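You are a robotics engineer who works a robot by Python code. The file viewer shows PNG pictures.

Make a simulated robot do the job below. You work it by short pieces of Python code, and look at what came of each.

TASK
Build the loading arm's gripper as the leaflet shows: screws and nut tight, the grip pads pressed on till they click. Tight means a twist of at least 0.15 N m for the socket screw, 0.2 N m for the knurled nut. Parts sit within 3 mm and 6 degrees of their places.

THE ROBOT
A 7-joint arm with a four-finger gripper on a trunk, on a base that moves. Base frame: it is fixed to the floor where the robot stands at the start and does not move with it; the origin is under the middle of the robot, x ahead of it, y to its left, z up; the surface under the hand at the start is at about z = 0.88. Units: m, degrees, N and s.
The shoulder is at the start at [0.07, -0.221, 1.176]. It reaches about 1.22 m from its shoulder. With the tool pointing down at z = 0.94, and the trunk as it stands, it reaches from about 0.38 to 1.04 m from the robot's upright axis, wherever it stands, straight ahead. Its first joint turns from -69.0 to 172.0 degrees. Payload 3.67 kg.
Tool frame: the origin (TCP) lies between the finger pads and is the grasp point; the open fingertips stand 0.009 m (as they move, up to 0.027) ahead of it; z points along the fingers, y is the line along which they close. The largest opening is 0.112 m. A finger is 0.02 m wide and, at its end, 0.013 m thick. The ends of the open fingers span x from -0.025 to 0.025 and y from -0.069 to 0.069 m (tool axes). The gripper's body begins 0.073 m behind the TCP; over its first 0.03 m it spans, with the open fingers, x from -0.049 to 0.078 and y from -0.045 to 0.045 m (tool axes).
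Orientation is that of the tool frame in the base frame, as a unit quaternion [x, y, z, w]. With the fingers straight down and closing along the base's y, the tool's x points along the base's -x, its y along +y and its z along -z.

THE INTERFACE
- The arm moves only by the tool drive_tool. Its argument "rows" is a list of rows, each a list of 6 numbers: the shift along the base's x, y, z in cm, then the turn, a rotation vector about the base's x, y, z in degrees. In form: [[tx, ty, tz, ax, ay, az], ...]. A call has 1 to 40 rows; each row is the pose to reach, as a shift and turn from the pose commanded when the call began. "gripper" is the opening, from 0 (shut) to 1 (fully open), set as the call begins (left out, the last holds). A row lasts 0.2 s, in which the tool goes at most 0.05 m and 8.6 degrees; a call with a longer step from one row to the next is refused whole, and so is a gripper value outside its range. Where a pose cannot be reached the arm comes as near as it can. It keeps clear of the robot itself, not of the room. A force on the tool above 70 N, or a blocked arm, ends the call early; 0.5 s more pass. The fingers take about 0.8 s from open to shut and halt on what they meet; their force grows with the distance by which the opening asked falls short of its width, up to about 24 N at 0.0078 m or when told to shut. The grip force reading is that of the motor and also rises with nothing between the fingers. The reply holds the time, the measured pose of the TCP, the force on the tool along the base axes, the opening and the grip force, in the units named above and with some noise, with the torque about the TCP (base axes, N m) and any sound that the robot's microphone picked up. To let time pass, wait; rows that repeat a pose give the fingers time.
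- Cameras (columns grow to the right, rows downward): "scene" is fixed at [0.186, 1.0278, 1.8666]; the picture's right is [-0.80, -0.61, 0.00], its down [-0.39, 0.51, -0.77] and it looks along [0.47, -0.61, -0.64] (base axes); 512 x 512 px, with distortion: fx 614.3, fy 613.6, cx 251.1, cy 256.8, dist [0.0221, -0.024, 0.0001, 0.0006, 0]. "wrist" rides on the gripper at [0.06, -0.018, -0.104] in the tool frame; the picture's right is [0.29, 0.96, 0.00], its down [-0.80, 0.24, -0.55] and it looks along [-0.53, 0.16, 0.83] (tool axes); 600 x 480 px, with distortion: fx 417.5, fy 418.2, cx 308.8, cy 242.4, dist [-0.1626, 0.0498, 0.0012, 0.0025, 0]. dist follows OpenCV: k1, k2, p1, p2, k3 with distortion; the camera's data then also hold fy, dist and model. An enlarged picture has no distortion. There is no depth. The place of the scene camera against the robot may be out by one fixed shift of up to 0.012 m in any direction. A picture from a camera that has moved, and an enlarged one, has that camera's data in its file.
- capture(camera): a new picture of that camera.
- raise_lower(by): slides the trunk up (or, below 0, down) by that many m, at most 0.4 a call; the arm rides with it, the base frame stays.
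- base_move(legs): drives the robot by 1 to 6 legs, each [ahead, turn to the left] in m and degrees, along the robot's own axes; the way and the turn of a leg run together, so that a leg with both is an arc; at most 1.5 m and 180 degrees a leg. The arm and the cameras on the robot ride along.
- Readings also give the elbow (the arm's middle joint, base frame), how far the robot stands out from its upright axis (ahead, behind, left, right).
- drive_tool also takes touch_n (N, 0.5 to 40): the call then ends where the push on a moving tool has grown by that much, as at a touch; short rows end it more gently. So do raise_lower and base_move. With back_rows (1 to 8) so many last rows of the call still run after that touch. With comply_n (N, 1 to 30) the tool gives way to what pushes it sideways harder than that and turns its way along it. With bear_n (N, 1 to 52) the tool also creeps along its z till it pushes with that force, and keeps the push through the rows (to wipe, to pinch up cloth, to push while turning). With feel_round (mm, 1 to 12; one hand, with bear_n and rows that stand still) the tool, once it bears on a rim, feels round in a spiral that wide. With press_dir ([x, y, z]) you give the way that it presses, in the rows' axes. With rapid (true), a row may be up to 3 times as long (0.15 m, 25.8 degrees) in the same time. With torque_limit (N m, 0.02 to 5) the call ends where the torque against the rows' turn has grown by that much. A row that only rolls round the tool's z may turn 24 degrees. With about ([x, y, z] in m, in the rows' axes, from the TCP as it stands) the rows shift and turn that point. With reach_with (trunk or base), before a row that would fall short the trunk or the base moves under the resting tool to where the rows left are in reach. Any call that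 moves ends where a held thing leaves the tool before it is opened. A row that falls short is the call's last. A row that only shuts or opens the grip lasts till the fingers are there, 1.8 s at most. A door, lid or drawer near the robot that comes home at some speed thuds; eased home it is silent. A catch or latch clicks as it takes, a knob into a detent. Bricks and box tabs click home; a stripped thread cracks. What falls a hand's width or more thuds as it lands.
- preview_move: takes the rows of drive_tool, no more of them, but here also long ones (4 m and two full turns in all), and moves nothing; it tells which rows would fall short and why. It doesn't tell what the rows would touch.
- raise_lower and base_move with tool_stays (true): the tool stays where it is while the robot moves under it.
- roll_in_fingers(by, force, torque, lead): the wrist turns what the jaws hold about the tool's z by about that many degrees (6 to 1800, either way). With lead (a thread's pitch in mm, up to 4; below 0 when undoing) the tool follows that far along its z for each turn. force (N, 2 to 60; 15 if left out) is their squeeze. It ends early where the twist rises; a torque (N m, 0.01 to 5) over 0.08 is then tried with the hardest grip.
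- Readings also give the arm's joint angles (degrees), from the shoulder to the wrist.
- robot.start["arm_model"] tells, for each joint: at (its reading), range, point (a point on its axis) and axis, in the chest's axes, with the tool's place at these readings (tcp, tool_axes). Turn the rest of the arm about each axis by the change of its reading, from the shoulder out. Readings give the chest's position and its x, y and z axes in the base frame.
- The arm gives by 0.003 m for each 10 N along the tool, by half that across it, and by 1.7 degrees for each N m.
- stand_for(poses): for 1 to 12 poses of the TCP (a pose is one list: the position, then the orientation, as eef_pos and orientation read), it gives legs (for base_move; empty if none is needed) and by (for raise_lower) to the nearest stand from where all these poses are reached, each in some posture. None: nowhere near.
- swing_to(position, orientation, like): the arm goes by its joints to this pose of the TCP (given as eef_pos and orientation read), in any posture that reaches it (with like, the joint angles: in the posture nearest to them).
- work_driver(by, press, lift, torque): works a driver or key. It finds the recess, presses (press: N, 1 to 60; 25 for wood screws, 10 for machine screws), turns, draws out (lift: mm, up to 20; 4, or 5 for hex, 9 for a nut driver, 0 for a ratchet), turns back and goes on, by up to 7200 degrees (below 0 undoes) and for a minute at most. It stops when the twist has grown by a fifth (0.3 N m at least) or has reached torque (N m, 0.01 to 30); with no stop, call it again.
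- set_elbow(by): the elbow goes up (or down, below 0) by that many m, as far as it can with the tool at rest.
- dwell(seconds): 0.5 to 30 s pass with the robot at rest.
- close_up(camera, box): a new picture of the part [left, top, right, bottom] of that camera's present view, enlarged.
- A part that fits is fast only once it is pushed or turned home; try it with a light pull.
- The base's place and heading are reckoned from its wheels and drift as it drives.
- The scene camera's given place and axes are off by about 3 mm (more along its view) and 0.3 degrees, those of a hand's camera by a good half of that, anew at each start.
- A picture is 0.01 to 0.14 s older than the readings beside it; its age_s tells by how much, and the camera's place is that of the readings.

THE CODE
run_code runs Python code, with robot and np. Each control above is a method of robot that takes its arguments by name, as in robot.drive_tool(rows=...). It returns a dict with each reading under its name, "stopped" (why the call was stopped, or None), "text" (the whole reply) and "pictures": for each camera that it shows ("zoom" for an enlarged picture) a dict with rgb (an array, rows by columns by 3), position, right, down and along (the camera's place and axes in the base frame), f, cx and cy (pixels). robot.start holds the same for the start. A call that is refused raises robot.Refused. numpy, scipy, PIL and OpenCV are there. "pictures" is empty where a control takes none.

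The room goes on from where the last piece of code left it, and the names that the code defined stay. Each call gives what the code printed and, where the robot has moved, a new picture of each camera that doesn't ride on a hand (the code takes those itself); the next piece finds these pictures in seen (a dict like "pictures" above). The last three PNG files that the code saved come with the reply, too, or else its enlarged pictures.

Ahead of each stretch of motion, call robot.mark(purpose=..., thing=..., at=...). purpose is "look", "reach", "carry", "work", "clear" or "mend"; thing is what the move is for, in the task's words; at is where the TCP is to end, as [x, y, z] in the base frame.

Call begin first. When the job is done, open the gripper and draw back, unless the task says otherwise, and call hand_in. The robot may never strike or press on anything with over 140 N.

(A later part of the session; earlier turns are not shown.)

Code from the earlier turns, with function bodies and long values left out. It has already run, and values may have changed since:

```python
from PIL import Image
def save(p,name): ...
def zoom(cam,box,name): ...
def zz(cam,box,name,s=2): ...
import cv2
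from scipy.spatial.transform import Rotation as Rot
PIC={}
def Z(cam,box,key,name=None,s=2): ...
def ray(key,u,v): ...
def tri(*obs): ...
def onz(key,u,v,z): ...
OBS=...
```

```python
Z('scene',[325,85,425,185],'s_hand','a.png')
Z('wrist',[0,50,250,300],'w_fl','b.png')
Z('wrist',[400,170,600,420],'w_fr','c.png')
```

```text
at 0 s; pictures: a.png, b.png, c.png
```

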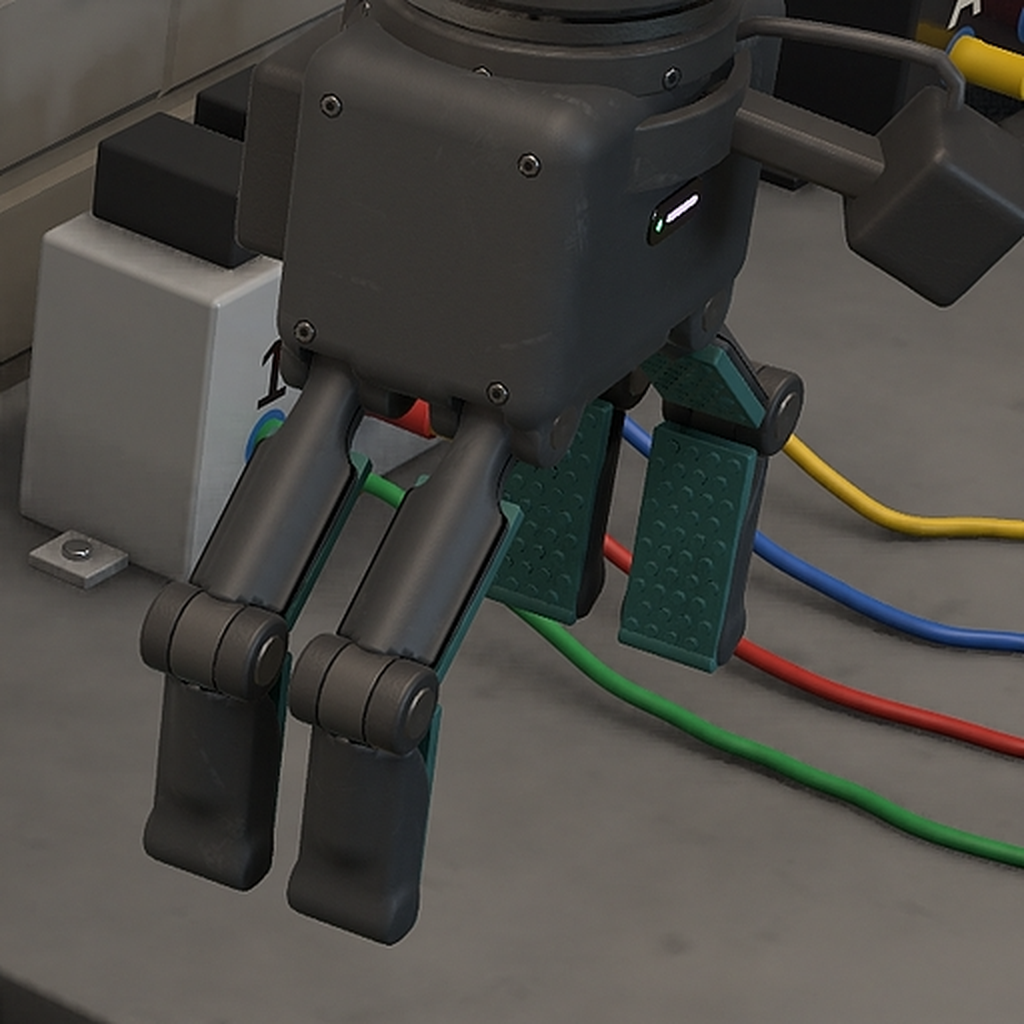

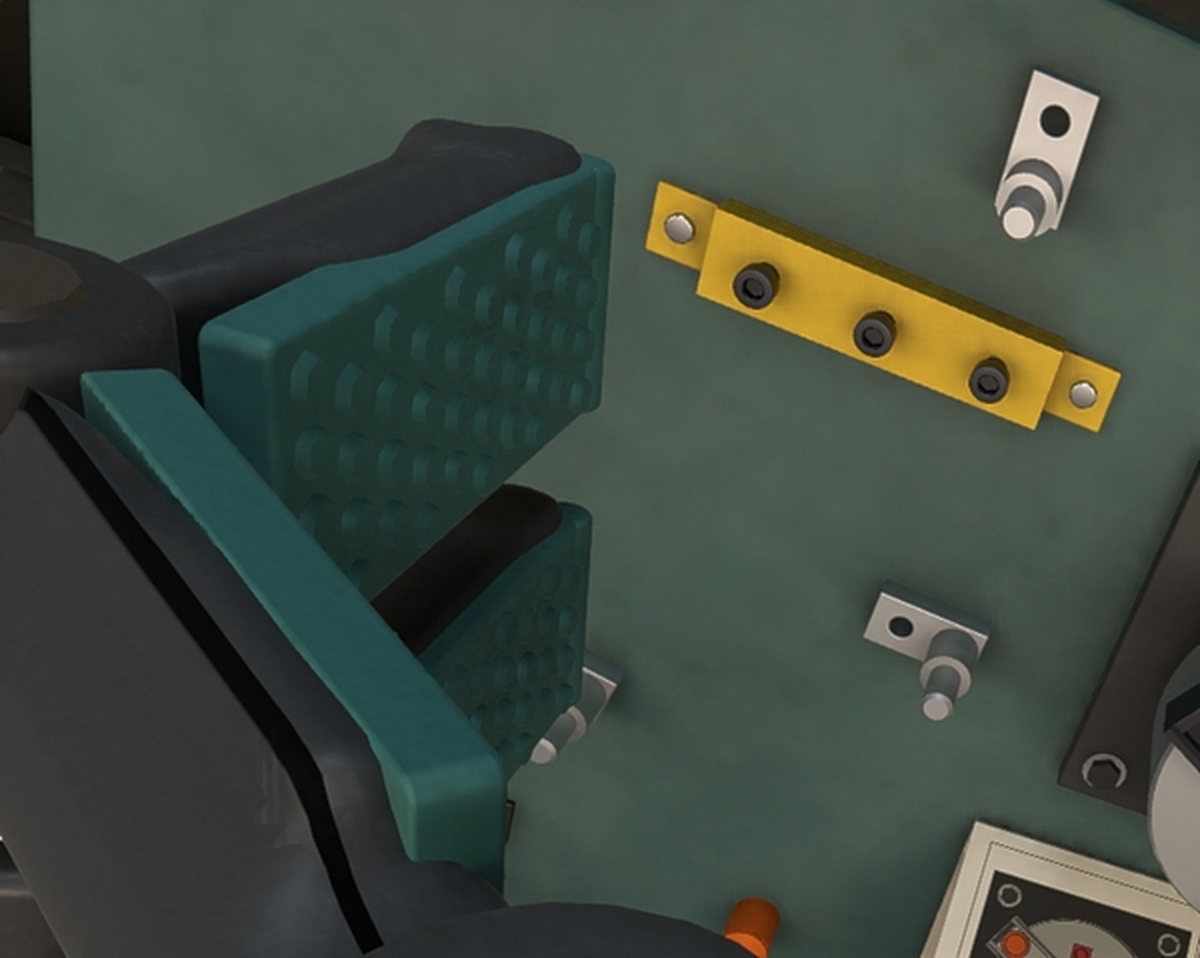

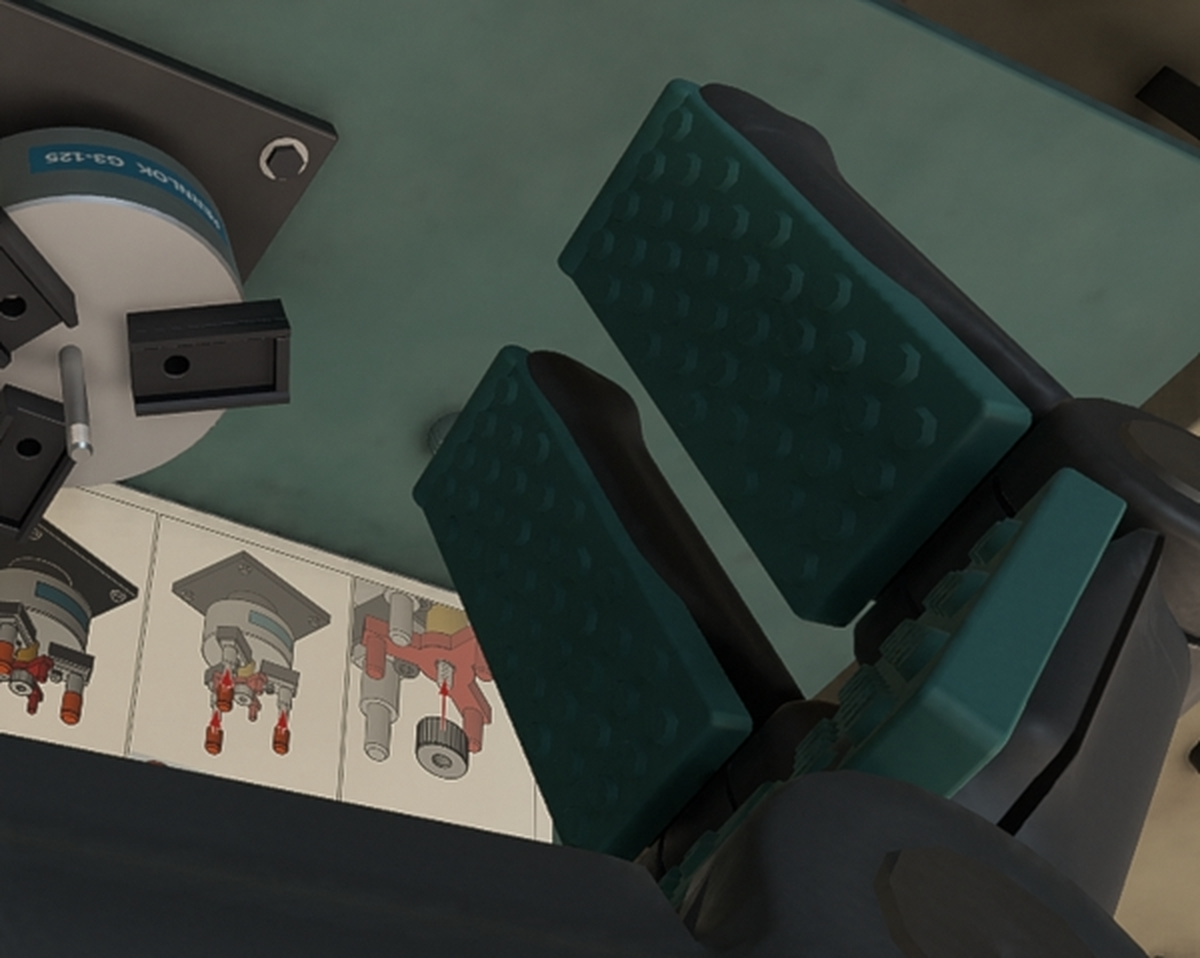

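```python
T0=np.array(robot.start['eef_pos']);R0=Rot.from_quat(robot.start['orientation']).as_matrix()
def ony(key,u,v,y):
    c,d=ray(key,u,v);c=R0.T@(c-T0);d=R0.T@d;return (c+d*(y-c[1])/d[1])*1000
for uv in [(613,172),(598,408),(592,515),(581,702),(275,350)]: print('L',ony('w_fl',*uv,-0.0559))
for uv in [(668,85),(559,262),(501,350),(413,494),(983,405),(795,610),(712,715)]: print('R',ony('w_fr',*uv,0.0559))
from scipy.optimize import least_squares
# scene shift that best meets the wrist rays
def res(x):
    out=[]
    for k,o in OBS.items():
        c1,d1=ray(*o[0]);c2,d2=ray(*o[1]);c2=c2+x[:3];d2=Rot.from_rotvec(x[3:]).apply(d2)
        n=np.cross(d1,d2);n/=np.linalg.norm(n);out.append((c2-c1)@n/0.0003)
    return np.r_[out,x[:3]/0.007,x[3:]/0.004]
s=least_squares(res,np.zeros(6));print(s.x,s.fun)
# finger part
z=0.894
P=[onz('w_rack',*uv,z) for uv in [(889,131),(1018,184),(933,446),(810,398)]]
print(np.array(P),[np.linalg.norm(P[i]-P[(i+1)%4]) for i in range(4)])
print('hole',onz('w_rack',930,232,z),np.linalg.norm(onz('w_rack',900,232,z)-onz('w_rack',961,232,z)))
def hgt(key,uv_lo,uv_hi,zlo):
    a=onz(key,*uv_lo,zlo);c,d=ray(key,*uv_hi)
    t=((a-c)[:2]@d[:2])/(d[:2]@d[:2]);return a,(c+d*t)[2]-zlo
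def wid(key,u1,u2,v,z): return np.linalg.norm(onz(key,u1,v,z)-onz(key,u2,v,z))*1000
print('foot',hgt('s_rack',(802,735),(805,694),0.88))
print('post dia',wid('s_rack',657,756,510,0.915),wid('s_rack',685,747,425,0.935))
print('post',hgt('s_rack',(699,584),(707,507),0.892),hgt('s_rack',(699,584),(716,420),0.892))
print('sleeve',wid('s_rack',262,380,783,0.915),wid('s_rack',297,345,783,0.915),hgt('s_rack',(312,909),(321,782),0.88))
print('screw head',wid('s_rack',412,477,394,0.915),'shank',wid('s_rack',421,459,450,0.9),hgt('s_rack',(439,452),(445,392),0.896),hgt('s_rack',(439,452),(442,423),0.896),'rack',hgt('s_rack',(429,589),(433,532),0.88))
print('nut',wid('s_star',499,648,150,0.895),hgt('s_star',(577,192),(572,143),0.88))
print('pad',wid('s_pads',481,591,895,0.9),hgt('s_pads',(555,965),(539,881),0.88),hgt('s_pads',(312,165),(294,85),0.88),hgt('s_key',(118,968),(116,875),0.88))
print('star',hgt('s_star',(677,971),(674,940),0.88),onz('s_star',559,766,0.888),hgt('s_star',(343,793),(333,730),0.888),wid('s_star',304,364,735,0.9),wid('s_star',468,655,766,0.888),wid('s_star',533,586,766,0.888))
for uv in [(333,730),(644,546),(675,831)]: print(onz('s_star',*uv,0.905))
for uv in [(301,774),(306,829),(474,750),(477,808)]: print(onz('s_star',*uv,0.888))
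print('key holder',hgt('s_key',(610,782),(615,586),0.88),onz('s_key',610,521,0.94),hgt('s_key',(610,521),(610,190),0.94))
```

```text
L [ 23.4065 -55.9     13.2011]
L [  3.501  -55.9     13.1968]
L [ -6.9293 -55.9     13.4068]
L [-27.6252 -55.9     13.6765]
L [ 25.0656 -55.9    -34.5772]
R [24.4676 55.9     8.9595]
R [ 5.8811 55.9     8.6386]
R [-4.8758 55.9     8.9899]
R [-23.7352  55.9      8.5991]
R [ 25.4529  55.9    -35.7434]
R [  6.9455  55.9    -35.2869]
R [ -3.2864  55.9    -35.8334]
[-0.0028  0.0006 -0.0038 -0.001  -0.0029  0.0052] [ 0.3528 -0.6039 -0.402   0.013   1.2268 -0.3436  0.4134 -0.583   0.4398 -0.7647 -0.2801 -0.1482  0.6565 -0.0044  0.014  -0.4023  0.0827 -0.5437 -0.2457
 -0.732   1.2964]
[[0.6544 0.0269 0.894 ]
 [0.656  0.048  0.894 ]
 [0.6989 0.0444 0.894 ]
 [0.6972 0.0233 0.894 ]] [np.float64(0.021247902736796054), np.float64(0.043048352010093015), np.float64(0.0211549333092438), np.float64(0.04302052798920052)]
hole [0.6669 0.0364 0.894 ] 0.009710423380899324
foot (array([0.6518, 0.0442, 0.88  ]), np.float64(0.010797225763565121))
post dia 19.388596728028467 12.049499309012822
post (array([0.6849, 0.0303, 0.892 ]), np.float64(0.020195860685584988)) (array([0.6849, 0.0303, 0.892 ]), np.float64(0.042591718981772386))
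sleeve 22.15110617472498 9.010619460905001 (array([0.7014, 0.1432, 0.88  ]), np.float64(0.033172172482775375))
screw head 12.968333700943711 shank 7.631980240991626 (array([0.7453, 0.0317, 0.896 ]), np.float64(0.0158419863580882)) (array([0.7453, 0.0317, 0.896 ]), np.float64(0.007686253551765998)) rack (array([0.7333, 0.0521, 0.88  ]), np.float64(0.015169468536359587))
nut 27.047079205698644 (array([0.901 , 0.3844, 0.88  ]), np.float64(0.012782732607069858))
pad 22.432944133507874 (array([0.9965, 0.5599, 0.88  ]), np.float64(0.025072903014421333)) (array([1.2347, 0.4298, 0.88  ]), np.float64(0.024712936974343624)) (array([ 1.0305, -0.0218,  0.88  ]), np.float64(0.02568780093788703))
star (array([0.7666, 0.5041, 0.88  ]), np.float64(0.00805898709392272)) [0.8066 0.4888 0.888 ] (array([0.8314, 0.5149, 0.888 ]), np.float64(0.016209205971464025)) 9.99411408121227 31.4058033691059 8.901110045789506
[0.8308 0.5153 0.905 ]
[0.817  0.4546 0.905 ]
[0.7714 0.4966 0.905 ]
[0.8399 0.5162 0.888 ]
[0.8309 0.5241 0.888 ]
[0.8203 0.4949 0.888 ]
[0.8113 0.5036 0.888 ]
key holder (array([ 0.9846, -0.1487,  0.88  ]), np.float64(0.05429234020168794)) [ 0.9966 -0.1627  0.94  ] (array([ 0.9966, -0.1627,  0.94  ]), np.float64(0.0868246798186516))
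at 0 s; pictures: none, as the robot has not moved
```

```python
Z('scene',[0,100,412,512],'s_all','a.png')
def quat(yaw,tilt=0):
    # tool pointing down, tool x at heading yaw (deg)
    return (Rot.from_euler('z',yaw-180,degrees=True)*Rot.from_quat([0,1,0,0])*Rot.from_euler('y',tilt,degrees=True))
pts={'fA':[0.686,0.034,0.92],'fC':[0.9186,-0.0916,0.92],'scr':[0.737,-0.044,0.93],'key':[0.997,-0.163,1.05],'keyup':[0.997,-0.163,1.2],'drv':[0.845,0.183,1.2],'star':[0.807,0.489,0.91],'nut':[0.901,0.384,0.91],'p1':[0.9965,0.56,0.915],'p2':[1.2347,0.43,0.915],'p2up':[1.2347,0.43,1.05],'p3':[1.03,-0.022,0.915]}
q=list(quat(180).as_quat())
r=robot.stand_for(poses=[v+q for v in pts.values()]);print(r['text'])
for k,v in pts.items(): print(k,robot.stand_for(poses=[v+q])['text'])
```

```text
legs: [[0.0, 54.5], [0.6452, 0.0], [0.0, -54.5]]
by: 0.1
fA legs: []
by: 0.0
fC legs: [[0.075, 0.0]]
by: 0.0
scr legs: []
by: 0.0
key legs: [[0.15, 0.0]]
by: 0.0
keyup legs: [[0.15, 0.0]]
by: 0.1
drv legs: [[0.15, 0.0]]
by: 0.0
star legs: [[0.0, 56.3], [0.2704, 0.0], [0.0, -56.3]]
by: 0.0
nut legs: [[0.0, 56.3], [0.2704, 0.0], [0.0, -56.3]]
by: 0.0
p1 legs: [[0.0, 45.0], [0.4243, 0.0], [0.0, -45.0]]
by: 0.0
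p2 legs: [[0.0, 33.7], [0.5408, 0.0], [0.0, -33.7]]
by: 0.0
p2up legs: [[0.0, 33.7], [0.5408, 0.0], [0.0, -33.7]]
by: 0.0
p3 legs: [[0.225, 0.0]]
by: 0.0
at 0 s; pictures: scene, a.png
```

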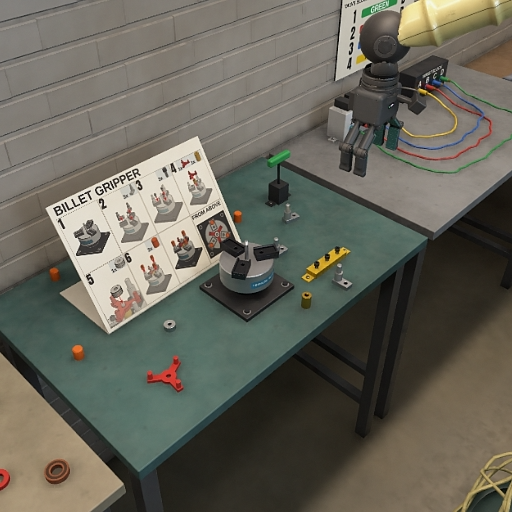

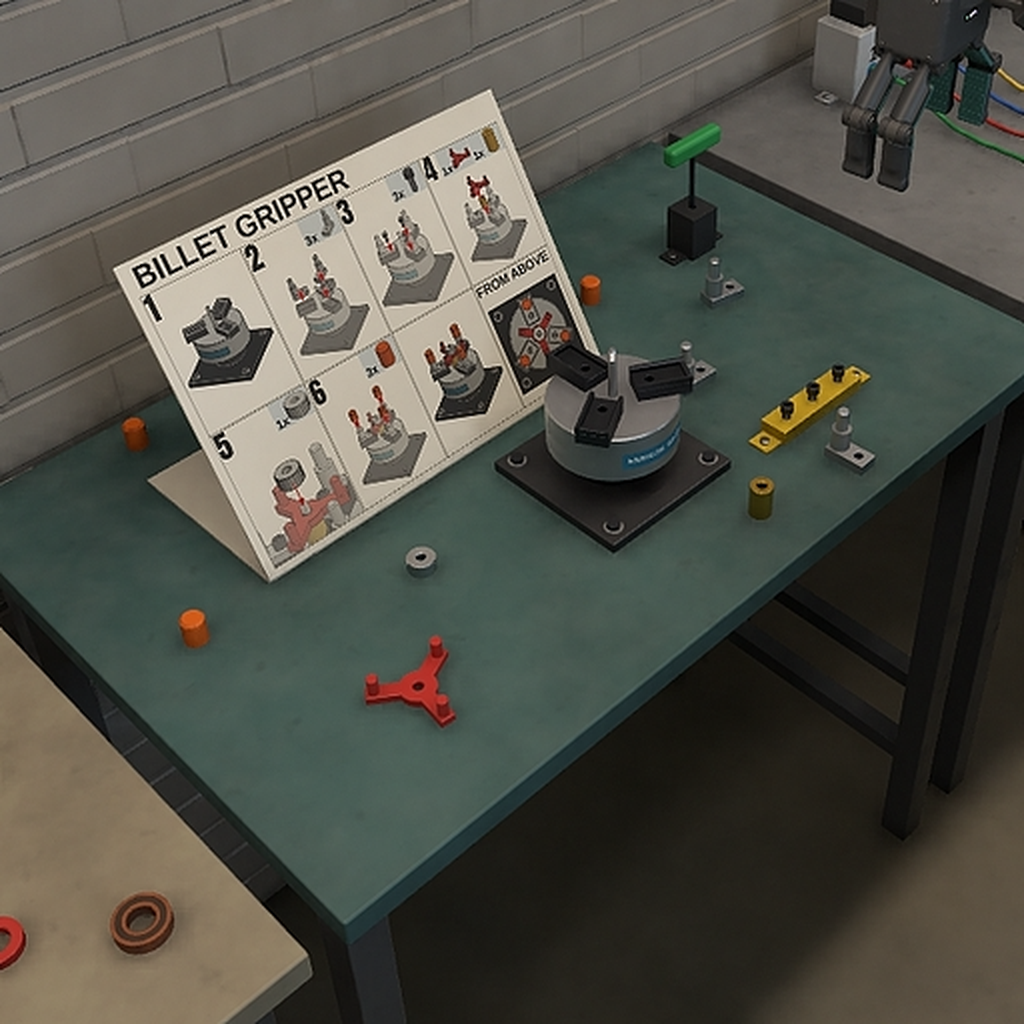

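```python
for n,uv in dict(tFL=(343,924),tFR=(1023,352),tR=(1023,326),tBR=(653,142),tB=(5,482),tL=(0,572),lfBL=(272,580),lfBack=(148,481),t2=(310,955),t2b=(0,632),t2c=(205,1023)).items(): print(n,onz('s_all',*uv,0.88))
print('lfBR',onz('w_f',1018,630,0.883))
a=onz('s_all',272,580,0.883);b=onz('w_f',1018,630,0.883);e=(a-b)/np.linalg.norm(a-b)
for base,uv in((a,(113,268)),(b,(490,89))):
    c,d=ray('s_all',*uv);t=((base-c)@e)/(d@e);print('top',c+t*d,np.linalg.norm(c+t*d-base))
print(np.linalg.norm(a-b))
Z('scene',[362,362,512,512],'tmp','a.png')
```

```text
tFL [0.7061 0.6748 0.88  ]
tFR [ 0.6143 -0.2222  0.88  ]
tR [ 0.6343 -0.2633  0.88  ]
tBR [ 1.1755 -0.3322  0.88  ]
tB [1.2903 0.5414 0.88  ]
tL [1.1944 0.6147 0.88  ]
lfBL [0.9957 0.4756 0.88  ]
lfBack [1.184  0.4588 0.88  ]
t2 [0.7073 0.7058 0.88  ]
t2b [1.1346 0.657  0.88  ]
t2c [0.7273 0.7835 0.88  ]
lfBR [0.9526 0.0671 0.883 ]
top [1.1429 0.4625 1.1444] 0.30161030712338494
top [1.0904 0.0534 1.1489] 0.29978757210985446
0.412251406845148
at 0 s; pictures: a.png
```

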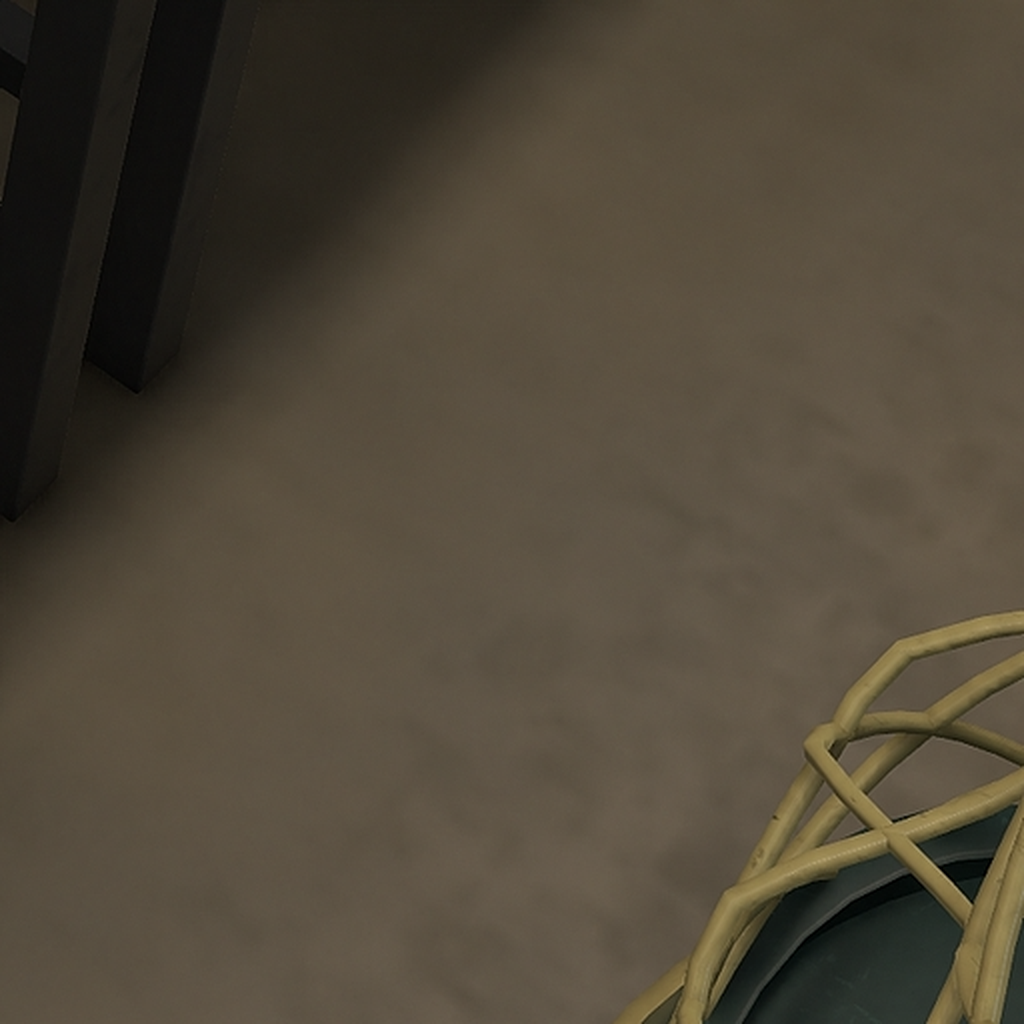

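```python
for i in range(4):
    r=robot.capture(camera='wrist');p=r['pictures']['wrist'];print(p['position'],p['right'],p['along'],r['text'][:60])
print({k:v for k,v in p.items() if k!='rgb'})
print(r.keys())
print(robot.preview_move(rows=[[5,-4,-30,0,0,0],[30,-20,-30,0,0,0]])['text'])
Rc=np.c_[p['right'],p['down'],p['along']]
print(R0.T@Rc,R0.T@(p['position']-T0))
```

```text
[0.5718 0.0593 1.375 ] [-0.2875  0.9578  0.0006] [ 0.5296  0.1595 -0.8331] taken
[0.5718 0.0593 1.375 ] [-0.2875  0.9578  0.0006] [ 0.5296  0.1595 -0.8331] taken
[0.5718 0.0593 1.375 ] [-0.2875  0.9578  0.0006] [ 0.5296  0.1595 -0.8331] taken
[0.5718 0.0593 1.375 ] [-0.2875  0.9578  0.0006] [ 0.5296  0.1595 -0.8331] taken
{'position': array([0.5718, 0.0593, 1.375 ]), 'right': array([-0.2875,  0.9578,  0.0006]), 'down': array([0.798 , 0.2392, 0.5532]), 'along': array([ 0.5296,  0.1595, -0.8331]), 'f': 417.5, 'cx': 308.8, 'cy': 242.4, 'fy': 418.2, 'dist': array([-0.1626,  0.0498,  0.0012,  0.0025,  0.    ]), 'model': 'radial', 'age_s': 0.016}
dict_keys(['stopped', 'text', 'taken', 'pictures'])
every row is in reach
[[ 0.2875 -0.798  -0.5296]
 [ 0.9578  0.2392  0.1595]
 [-0.0006 -0.5532  0.8331]] [ 0.06   -0.0182 -0.1037]
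at 0 s; pictures: scene
```

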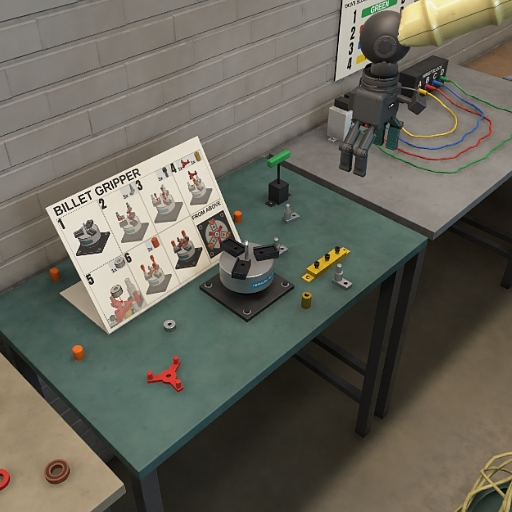

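```python
AM=robot.start['arm_model'];q0=np.array(AM['at']);AP=np.array(AM['point']);AX=np.array(AM['axis']);RNG=np.array(AM['range'])
def fk(q):
    R=np.eye(3);t=np.zeros(3);pts=[]
    for i in range(7):
        pts.append(R@AP[i]+t)
        Ri=Rot.from_rotvec(AX[i]*np.radians(q[i]-q0[i])).as_matrix()
        t=R@(AP[i]-Ri@AP[i])+t;R=R@Ri
    return R@np.array(AM['tcp'])+t,R@np.array(AM['tool_axes']).T,np.array(pts)
def ik(pos,Rq,base,seed=None,w=0.05):
    Rb=Rot.from_euler('z',base[3],degrees=True).as_matrix();b=np.array(base[:3])
    p=Rb.T@(np.array(pos)-b);Rt=Rb.T@Rq.as_matrix()
    def f(q):
        x,R,P=fk(q);return np.r_[(x-p)*10,Rot.from_matrix(R@Rt.T).as_rotvec()*3,w*(0.6-P[3][2])]
    s=least_squares(f,np.clip(q0 if seed is None else seed,RNG[:,0]+1,RNG[:,1]-1),bounds=(RNG[:,0],RNG[:,1]))
    x,R,P=fk(s.x);return s.x,np.linalg.norm(s.fun[:6]),(Rb@P.T).T+b
for base in [(0,0,1.175,55),(0.25,0,1.175,0)]:
  print(base)
  for n,pos,yaw in [('start',T0,180),('fA',pts['fA'],175),('fB',[0.86,0.042,0.92],260),('fC',pts['fC'],70),('F',[0.9,0.176,1.03],173.5),('L',[0.82,0.235,1.03],293),('R',[0.81,0.137,1.03],233),('key',pts['key'],263),('keyup',pts['keyup'],263),('drv',pts['drv'],200),('star',pts['star'],200),('p3',pts['p3'],180),('p1',pts['p1'],200)]:
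    q,e,P=ik(pos,quat(yaw),base);print(n,np.round(q),round(e,3),P[3])
```

```text
(0, 0, 1.175, 55)
start [ 170.   83.   48.  123.  -61. -115.   99.] 0.203 [ 0.6642 -0.3315  1.2591]
fA [155.  21. -38. 132.  -0. -16.  18.] 0.0 [ 0.5247 -0.002   1.5936]
fB [148.  28. -37. 108.  -0. -30. -70.] 0.0 [ 0.5904 -0.0052  1.5375]
fC [151.  36. -47. 100.  -0. -35. 108.] 0.0 [ 0.6158 -0.0821  1.5157]
F [147.  21. -29.  96.   0. -46.  26.] 0.0 [0.5523 0.0501 1.5597]
L [149.  15. -24. 104.   0. -42. -86.] 0.0 [0.5097 0.077  1.5838]
R [154.  17. -32. 111.   0. -39. -34.] 0.0 [0.5008 0.0284 1.6041]
key [157.  37. -54.  85.  -0. -53. -90.] 0.0 [ 0.5965 -0.1149  1.5342]
keyup [162.  30. -57.  79.   0. -66. -90.] 0.0 [ 0.5461 -0.1088  1.581 ]
drv [160.  13. -31.  97.   0. -59.   2.] 0.0 [0.4459 0.0213 1.6367]
star [126.   9.  -7.  81.   0. -45.  24.] 0.0 [0.5435 0.2376 1.4463]
p3 [139.  40. -36.  80.   0. -45.   3.] 0.0 [ 0.6643 -0.0436  1.4487]
p1 [ 97.  16.  -2.  18.   0. -79.  19.] 0.001 [0.6256 0.2587 1.1957]
(0.25, 0, 1.175, 0)
start [170.  14.  56. 124. -18. -64.  64.] 0.0 [ 0.4285 -0.3188  1.6755]
fA [153. -17.  31. 136.  -0. -13.  40.] 0.0 [ 0.567  -0.049   1.6005]
fB [144. -16.  21. 115.   0. -26. -54.] 0.0 [ 0.6398 -0.0653  1.5559]
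fC [141.  -8.   9. 113.  -0. -27. 122.] 0.0 [ 0.6722 -0.145   1.5516]
F [148. -20.  29.  99.   0. -44.  41.] 0.0 [ 0.6015 -0.0284  1.5691]
L [153. -23.  37. 103.   0. -42. -71.] 0.0 [ 0.5611 -0.0012  1.5814]
R [156. -17.  33. 113.   0. -37. -17.] 0.0 [ 0.5512 -0.0522  1.6106]
key [147.  -3.   4. 102.   0. -44. -78.] 0.0 [ 0.6361 -0.194   1.5886]
keyup [156.  -2.   4.  96.   0. -59. -78.] 0.0 [ 0.5666 -0.2     1.6338]
drv [162. -14.  35.  99.   0. -59.  18.] 0.0 [ 0.5054 -0.0784  1.6408]
star [ 95. -23.  79.  70. -81. -80.  71.] 0.001 [0.783  0.015  1.2125]
p3 [133. -12.  11.  94.  -0. -38.  16.] 0.0 [ 0.718  -0.1096  1.4925]
p1 [ 86. -23.  90.  50. -94. -80.  53.] 0.834 [0.7833 0.0156 1.1462]
at 0 s; pictures: none, as the robot has not moved
```

```python
from scipy.ndimage import gaussian_filter1d
ST={'cmd':np.array([0.6318,0.0775,1.2713,180.,0.]),'r':robot.start}
WMAX=0.112
def yawtilt(q):
    R=Rot.from_quat(q).as_matrix();return np.degrees(np.arctan2(R[0,1],-R[1,1]))%360,R[:,2]
def show(r,tag=''):
    ST['r']=r;y,z=yawtilt(r['orientation'])
    print(tag,'t',r['t'],'pos',np.array(r['eef_pos']),'yaw %.2f'%y,'z',z,'F',r['force'],'T',r['wrist_torque'],'open',r['opening'],'grip',r['grip_force'],'stop',r['stopped'])
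    known=('t:','eef_pos','orientation','force:','wrist_torque','opening','grip_force','elbow','trunk travel','robot x','stands out','chest ')
    print('   ',' | '.join(l for l in r['text'].split('\n') if not l.startswith(known)))
    return r
def mkrows(P,c=None):
    c=ST['cmd'] if c is None else c;R0_=quat(c[3],c[4]);rows=[]
    for p in P:
        rv=(quat(p[3],p[4])*R0_.inv()).as_rotvec(degrees=True)
        if abs(p[4]-c[4])<1e-9: rv=np.array([0,0,p[3]-c[3]])
        rows.append([float(v) for v in np.r_[(p[:3]-c[:3])*100,rv]])
    return rows
def plan(wps,v=0.042,w=8.0,sm=0.8):
    # wps: [x,y,z,yaw,tilt,(speed per row)] ; rounded corners, eased ends
    P=[ST['cmd']];T=[0]
    for p in wps:
        vv=p[5] if len(p)>5 else v
        p=np.array(list(p[:5])+list(P[-1][len(p[:5]):]),float);d=p-P[-1]
        T.append(T[-1]+max(np.linalg.norm(d[:3])/vv,np.hypot(d[3],d[4])/w,0.05));P.append(p)
    P=np.array(P);pad=1.6*sm;tt=np.arange(-4,T[-1]+4,0.02)
    X=np.stack([gaussian_filter1d(np.interp(tt,T,P[:,i]),max(sm/0.02,0.01),mode='nearest',truncate=1.6) for i in range(5)],1)
    n=int(np.ceil(T[-1]+2*pad));ts=np.linspace(-pad,T[-1]+pad,n+1)[1:]
    out=np.stack([np.interp(ts,tt,X[:,i]) for i in range(5)],1);out[-1]=P[-1]
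    return out
def sync(r=None):
    r=r or ST['r'];y,_=yawtilt(r['orientation']);c=ST['cmd']
    ST['cmd']=np.r_[r['eef_pos'],c[3]+(y-c[3]+180)%360-180,c[4]]
def go(wps,g=None,hold=0,v=0.042,w=8.0,sm=0.8,**kw):
    P=plan(wps,v,w,sm);P=np.array(list(P)+[P[-1]]*hold)
    if g is not None: kw['gripper']=float(min(1,g/WMAX))
    while len(P):
        Q=P[:40];P=P[40:]
        r=robot.drive_tool(rows=mkrows(Q),**kw);ST['cmd']=Q[-1].copy();show(r)
        if r['stopped']:
            y=ST['cmd'][3];sync()
            if abs(ST['cmd'][3]-y)<0.6: ST['cmd'][3]=y
            break
    return r
def grip(g,n=1):
    return show(robot.drive_tool(rows=[[0]*6]*n,gripper=float(min(1,g/WMAX))),'grip')
def W(name='w.png',s=2):
    p=robot.capture(camera='wrist')['pictures']['wrist'];im=Image.fromarray(p['rgb']);im.resize((im.width*s,im.height*s),Image.LANCZOS).save(name);return p
robot.mark(purpose='reach',thing='first finger of the gripper',at=[0.688,0.035,0.921])
go([[0.68,0.038,1.06,176,0]],g=0.07)
r=show(robot.base_move(legs=[[0,55]],tool_stays=True));print(r['text'])
W()
```

```text
t 2.1 pos [0.6799 0.0392 1.0571] yaw 176.10 z [-0.0019  0.0041 -1.    ] F [-0.3, -0.5, 0.5] T [0.01, 0.02, -0.01] open 0.0698 grip 0.0 stop None
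    joint angles: [149.8, -10.0, 21.5, 104.3, -3.3, -44.2, 29.6] | joints allow a turn about the tool's z of: [20.0, -250.0]
 t 10.4 pos [0.6817 0.0174 1.0582] yaw 174.16 z [ 0.0021  0.0019 -1.    ] F [-0.7, -0.9, 0.1] T [0.0, 0.02, -0.03] open 0.0698 grip 0.0 stop None
    joint angles: [169.8, 13.3, -39.3, 131.0, -6.4, -32.7, 23.5]
t: 10.4
eef_pos: [0.6817, 0.0174, 1.0582]
orientation: [0.051, 0.999, 0.001, 0.001]
force: [-0.7, -0.9, 0.1]
wrist_torque: [0.0, 0.02, -0.03]
opening: 0.0698
grip_force: 0.0
joint angles: [169.8, 13.3, -39.3, 131.0, -6.4, -32.7, 23.5]
elbow: [0.4005, -0.0703, 1.6619]
trunk travel left (down, up): [-0.624, 0.216]
robot x, y, heading: [-0.0005, 0.0004, 53.5]
stands out: [0.492, 0.28, 0.3, 0.604]
chest position: [0.0016, -0.0016, 1.175]
chest axes: [[0.599, 0.8008, -0.0001], [-0.8008, 0.599, 0.0004], [0.0003, -0.0001, 1.0]]
at 10 s; pictures: scene, w.png
```

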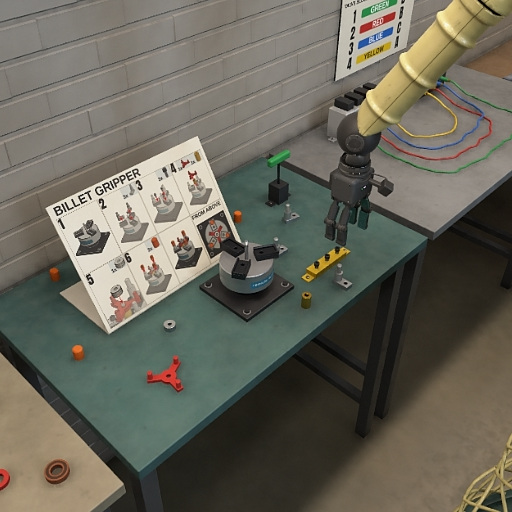

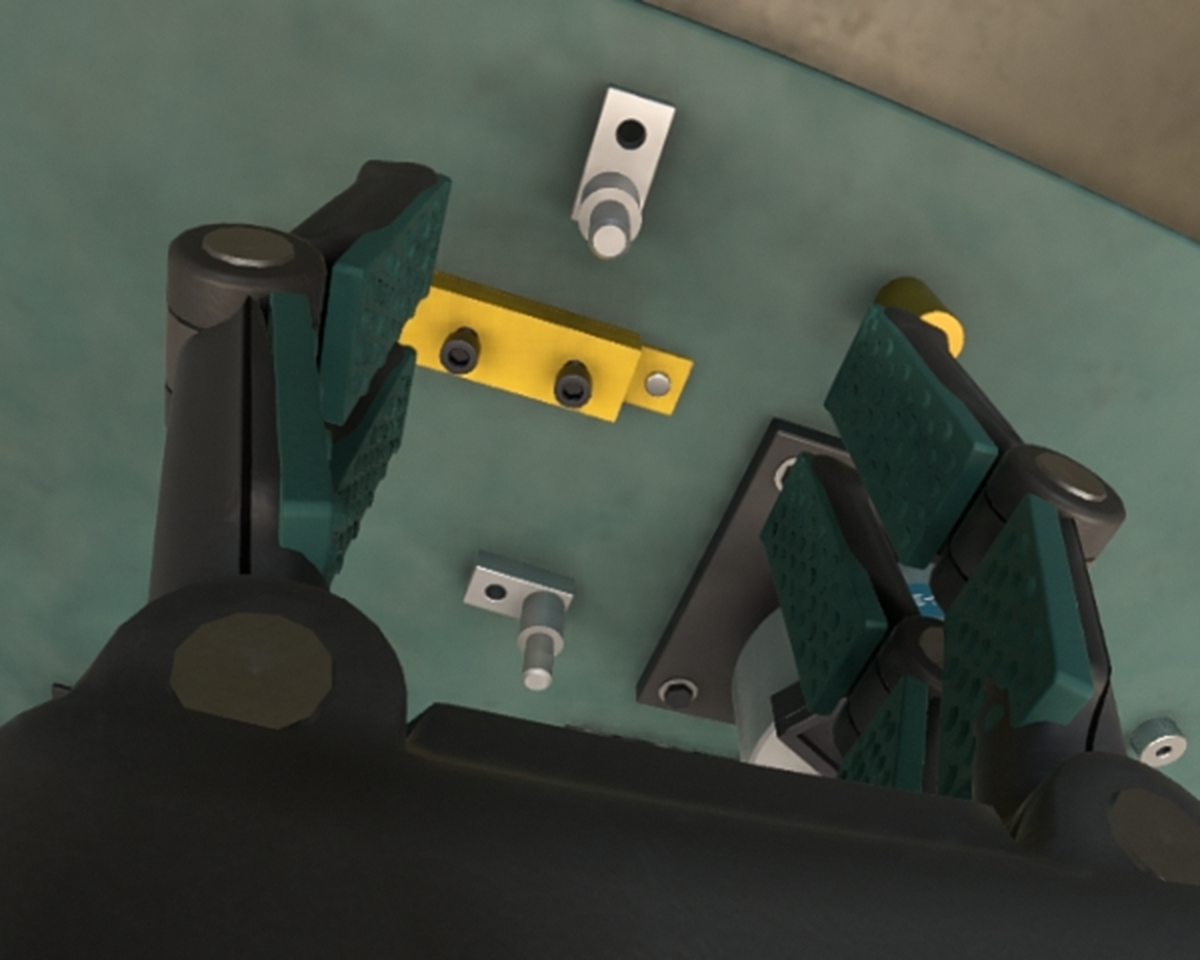

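```python
sync()
CT=np.array([0.06,-0.0182,-0.1037]);CR=R0.T@Rc   # nominal camera in the tool frame (refined below)
CAL={'wrist':np.zeros(6),'scene':np.zeros(6)}      # correction in the camera's frame: shift, turn
def campose(p,cal=None):
    c=CAL[p['cam']] if cal is None else cal
    R=np.c_[p['right'],p['down'],p['along']];U,_,V=np.linalg.svd(R);R=U@V
    return np.array(p['position'])+R@c[:3],R@Rot.from_rotvec(c[3:]).as_matrix()
def proj(p,X,cal=None):
    c,R=campose(p,cal);Y=(np.atleast_2d(X)-c)@R
    return np.c_[p['cx']+p['f']*Y[:,0]/Y[:,2],p['cy']+p['f']*Y[:,1]/Y[:,2]]
def back(p,uv,z):
    c,R=campose(p);uv=np.atleast_2d(uv);d=np.c_[(uv[:,0]-p['cx'])/p['f'],(uv[:,1]-p['cy'])/p['f'],np.ones(len(uv))]@R.T
    return c+d*((z-c[2])/d[:,2])[:,None]
def ray(key,u,v):
    p=PIC[key] if isinstance(key,str) else key; s=p.get('s',1)
    u=(u+0.5)/s-0.5; v=(v+0.5)/s-0.5;c,R=campose(p)
    d=R@np.array([(u-p['cx'])/p['f'],(v-p['cy'])/p['f'],1]);return c,d/np.linalg.norm(d)
def shot(X,size=0.03,cam='wrist',key=None,name=None,navg=1):
    f=robot.capture(camera=cam)['pictures'][cam];f['cam']=cam;c,R=campose(f);Y=(np.array(X)-c)@R
    K=np.array([[f['f'],0,f['cx']],[0,f['fy'],f['cy']],[0,0,1]])
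    u,v=cv2.projectPoints(Y[None],np.zeros(3),np.zeros(3),K,np.array(f['dist']))[0].ravel()
    H,Wd=f['rgb'].shape[:2];h=min(H,max(H/6,size/Y[2]*f['f']))/2;w=h*Wd/H
    u=np.clip(u,w,Wd-w);v=np.clip(v,h,H-h);box=[float(u-w),float(v-h),float(u+w),float(v+h)]
    ps=[robot.close_up(camera=cam,box=box)['pictures']['zoom'] for _ in range(navg)]
    p=ps[0];p['rgb']=np.mean([q['rgb'] for q in ps],0).round().astype(np.uint8);p['cam']=cam;p['s']=2;p['t']=ST['r']['t']
    if key: PIC[key]=p
    if name: put(p,name)
    return p
def put(p,name=None,pts=(),lines=(),gamma=1.0,s=2):
    im=(255*(p['rgb']/255.)**gamma).astype(np.uint8);im=cv2.resize(im,None,fx=s,fy=s,interpolation=cv2.INTER_CUBIC)
    for L in lines:
        q=((proj(p,L)+0.5)*s-0.5)*16;cv2.polylines(im,[q.round().astype(np.int32)],False,(0,255,255),1,cv2.LINE_AA,4)
    for u in pts: cv2.circle(im,tuple((((np.array(u)+0.5)*s-0.5)*16).round().astype(int).tolist()),16,(255,0,0),-1,cv2.LINE_AA,4)
    if name: Image.fromarray(im).save(name)
    return im
def circ(c,r,n=90):
    a=np.linspace(0,2*np.pi,n+1);return np.array(c)+np.c_[r*np.cos(a),r*np.sin(a),0*a]
from scipy.ndimage import map_coordinates,gaussian_filter
def edges(p,A,B,pol=0,n=41):
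    # strongest edge on each segment from A[i] to B[i] (3D); pol +1: gets brighter, -1: darker, 0: any colour change
    a=proj(p,A);b=proj(p,B);t=np.linspace(0,1,n);U=a[:,None]+(b-a)[:,None]*t[None,:,None]
    im=gaussian_filter(p['rgb'].astype(float),(0.8,0.8,0))
    S=np.stack([map_coordinates(im[...,k],[U[...,1],U[...,0]],order=3,mode='nearest') for k in range(3)],-1)
    G=np.gradient(S,axis=1);G=np.linalg.norm(G,axis=-1) if pol==0 else pol*G.mean(-1)
    k=np.clip(G.argmax(1),1,n-2);i=np.arange(len(k));g0,g1,g2=G[i,k-1],G[i,k],G[i,k+1]
    kk=k+np.clip(0.5*(g0-g2)/np.minimum(g0-2*g1+g2,-1e-9),-1,1)
    return a+(b-a)*(kk/(n-1))[:,None],g1*(n-1)/np.linalg.norm(b-a,axis=1)
def fitcirc(p,c,r,pol=0,win=(0.002,0.0006),arc=None,fix=False,tol=0.00015):
    c=np.array(c,float);rng=np.random.default_rng(0);r0=r
    a=np.radians(np.arange(0,360,4.) if arc is None else np.concatenate([np.arange(u,v,3.) for u,v in arc]));D=np.c_[np.cos(a),np.sin(a),0*a]
    for w in win:
        uv,g=edges(p,c+D*max(r-w,0),c+D*(r+w),pol);X=back(p,uv,c[2])[:,:2];best=None
        for _ in range(400):
            s=X[rng.choice(len(X),3,replace=False)]-c[:2]
            try: k=np.linalg.solve(np.c_[2*s,np.ones(3)],(s**2).sum(1))
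            except Exception: continue
            rr=np.sqrt(max(k[2]+k[:2]@k[:2],0))
            if abs(rr-r0)>(0.0004 if fix else 0.0008): continue
            m=(np.abs(np.linalg.norm(X-c[:2]-k[:2],axis=1)-rr)<tol)&(g>0.8)
            if best is None or m.sum()>best[0].sum(): best=(m,k[:2]+c[:2],rr)
        if best is None or best[0].sum()<4: return c,r,uv[:0],0
        m=best[0];s=least_squares(lambda x:np.linalg.norm(X[m]*1e3-x[:2],axis=1)-(r0*1e3 if fix else x[2]),np.r_[best[1],best[2]]*1e3)
        c[:2]=s.x[:2]/1e3;r=r0 if fix else s.x[2]/1e3
    return c,r,uv[m],m.mean()
FE={ # name: centre, radius, polarity going outward
'fAtop':[[0.688,0.0345,0.936],0.0047,-1],'fAhole':[[0.667,0.0365,0.892],0.0048,1],
'fBtop':[[0.863,0.042,0.936],0.0047,-1],'fBhole':[[0.860,0.0205,0.892],0.0048,1],
'fCtop':[[0.923,-0.095,0.936],0.0047,-1],'fChole':[[0.915,-0.115,0.892],0.0048,1],
'scr1':[[0.739,-0.045,0.912],0.0060,0],'scr2':[[0.7435,-0.005,0.912],0.006,0],'scr3':[[0.748,0.034,0.912],0.006,0],
'sleeve':[[0.705,0.145,0.914],0.0107,-1],'stud':[[0.845,0.182,1.027],0.0027,-1],
'hR':[[0.824,0.154,0.987],0.0042,1],'hL':[[0.8316,0.2135,0.987],0.0042,1],'hF':[[0.8795,0.1777,0.987],0.0042,1],'nut':[[0.903,0.385,0.894],0.013,-1]}
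LOG=[]
def meas(names,cam='wrist',name='m.png',win=(0.003,0.001,0.0005),log=True,gamma=0.7,**kw):
    ims=[]
    for n in names:
        c,r,pol=FE[n];p=shot(c,size=4.5*r,cam=cam,navg=2);PIC[cam[0]+n]=p
        c2,r2,uv,fr=fitcirc(p,c,r,pol,win,**kw);print(n,np.round(c2*1e3,2),'d',np.round((c2-c)[:2]*1e3,2),'r %.2f'%(r2*1e3),'in %.2f'%fr)
        u=proj(p,c2)[0]
        if log:
            LOG[:]=[l for l in LOG if not(l['n']==n and l['p']['t']==p['t'] and l['p']['cam']==cam)]
            LOG.append(dict(n=n,p={k:v for k,v in p.items() if k!='rgb'},uv=u,r=r2,z=c[2]))
        im=put(p,None,pts=list(uv)+[u],gamma=gamma,s=1);cv2.putText(im,n,(5,25),0,0.9,(255,255,0),2);ims.append(cv2.resize(im,(500,400 if cam=='wrist' else 500),interpolation=cv2.INTER_AREA))
    k=min(3,len(ims))
    while len(ims)%k: ims.append(ims[0]*0)
    Image.fromarray(np.vstack([np.hstack(ims[i:i+k]) for i in range(0,len(ims),k)])).save(name)
def unlog(n,cam='wrist'):
    LOG[:]=[l for l in LOG if not(l['n']==n and l['p']['t']==ST['r']['t'] and l['p']['cam']==cam)]
meas(['fAtop','fAhole','fBtop','fBhole','scr2','scr3'])
for a in (-200,-170,-120,-60,-30,60,120,170,200): print(a,robot.preview_move(rows=[[0,0,0,0,0,a*k/4] for k in (1,2,3,4)])['text'])
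```

```text
fAtop [688.   34.5 936. ] d [0. 0.] r 4.70 in 0.00
fAhole [668.45  37.99 892.  ] d [1.45 1.49] r 9.01 in 0.00
fBtop [863.  42. 936.] d [0. 0.] r 4.70 in 0.00
fBhole [859.77  20.68 892.  ] d [-0.23  0.18] r 5.34 in 0.19
scr2 [742.29  -3.35 912.  ] d [-1.21  1.65] r 6.10 in 0.33
scr3 [747.53  34.96 912.  ] d [-0.47  0.96] r 5.44 in 0.34
-200 every row is in reach
-170 every row is in reach
-120 every row is in reach
-60 every row is in reach
-30 every row is in reach
60 every row is in reach
120 every row is in reach
170 every row is in reach
200 every row is in reach
at 10 s; pictures: scene, m.png
```

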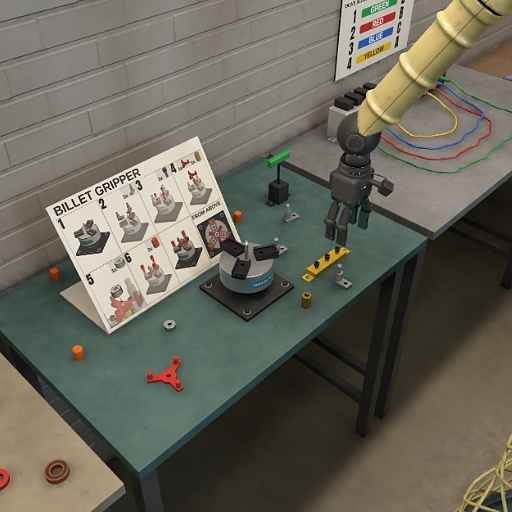

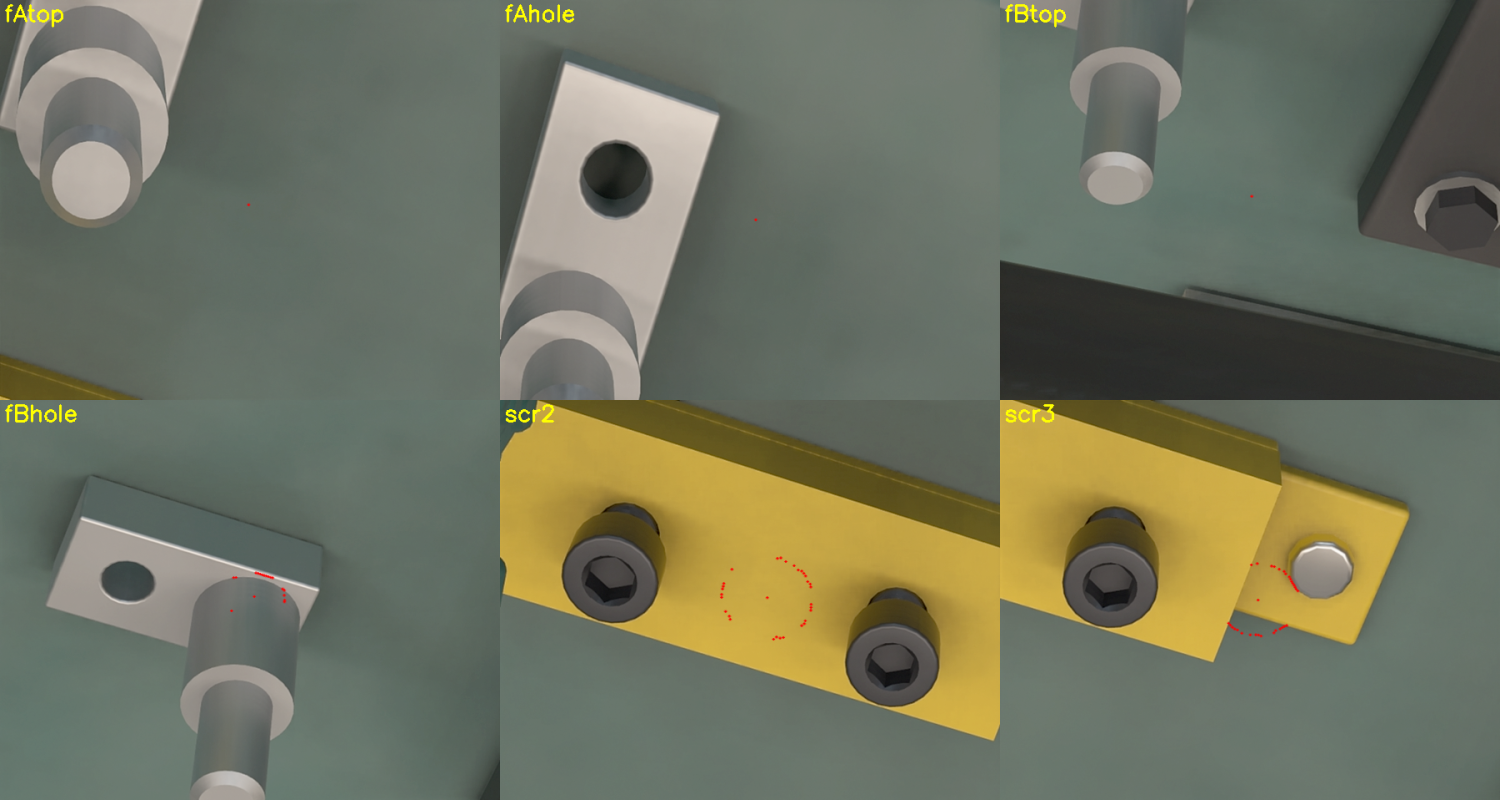

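```python
def reframe(ang,t):
    Rz=Rot.from_euler('z',ang,degrees=True).as_matrix();t=np.array(t)
    for n in FE: FE[n][0]=Rz@np.array(FE[n][0])+t
    p=PIC['s_rack'];c,R=campose(p);c0,Rn=campose(p,np.zeros(6))
    CAL['scene']=np.r_[Rn.T@(Rz@c+t-c0),Rot.from_matrix(Rn.T@Rz@R).as_rotvec()]
    return Rz
LOG.clear()
reframe(-1.55,[0.002,-0.0005,0])
meas(['fAtop','fAhole','fBtop','fBhole','scr2','scr3'])
print(seen['scene']['position'],seen['scene']['right'])
```

```text
fAtop [688.73  16.13 936.  ] d [-1.95  0.75] r 4.47 in 1.00
fAhole [667.1   18.47 892.  ] d [-2.64  0.53] r 4.91 in 0.93
fBtop [864.63  20.06 936.  ] d [-1.19  1.92] r 4.50 in 0.72
fBhole [860.56  -1.38 892.  ] d [-1.68  1.89] r 4.68 in 0.98
scr2 [743.88 -24.48 912.  ] d [-1.21  1.13] r 6.27 in 0.86
scr3 [749.48  14.83 912.  ] d [-1.17  1.58] r 6.27 in 0.84
[0.186  1.0277 1.8666] [-0.7958 -0.6056  0.    ]
at 10 s; pictures: m.png
```

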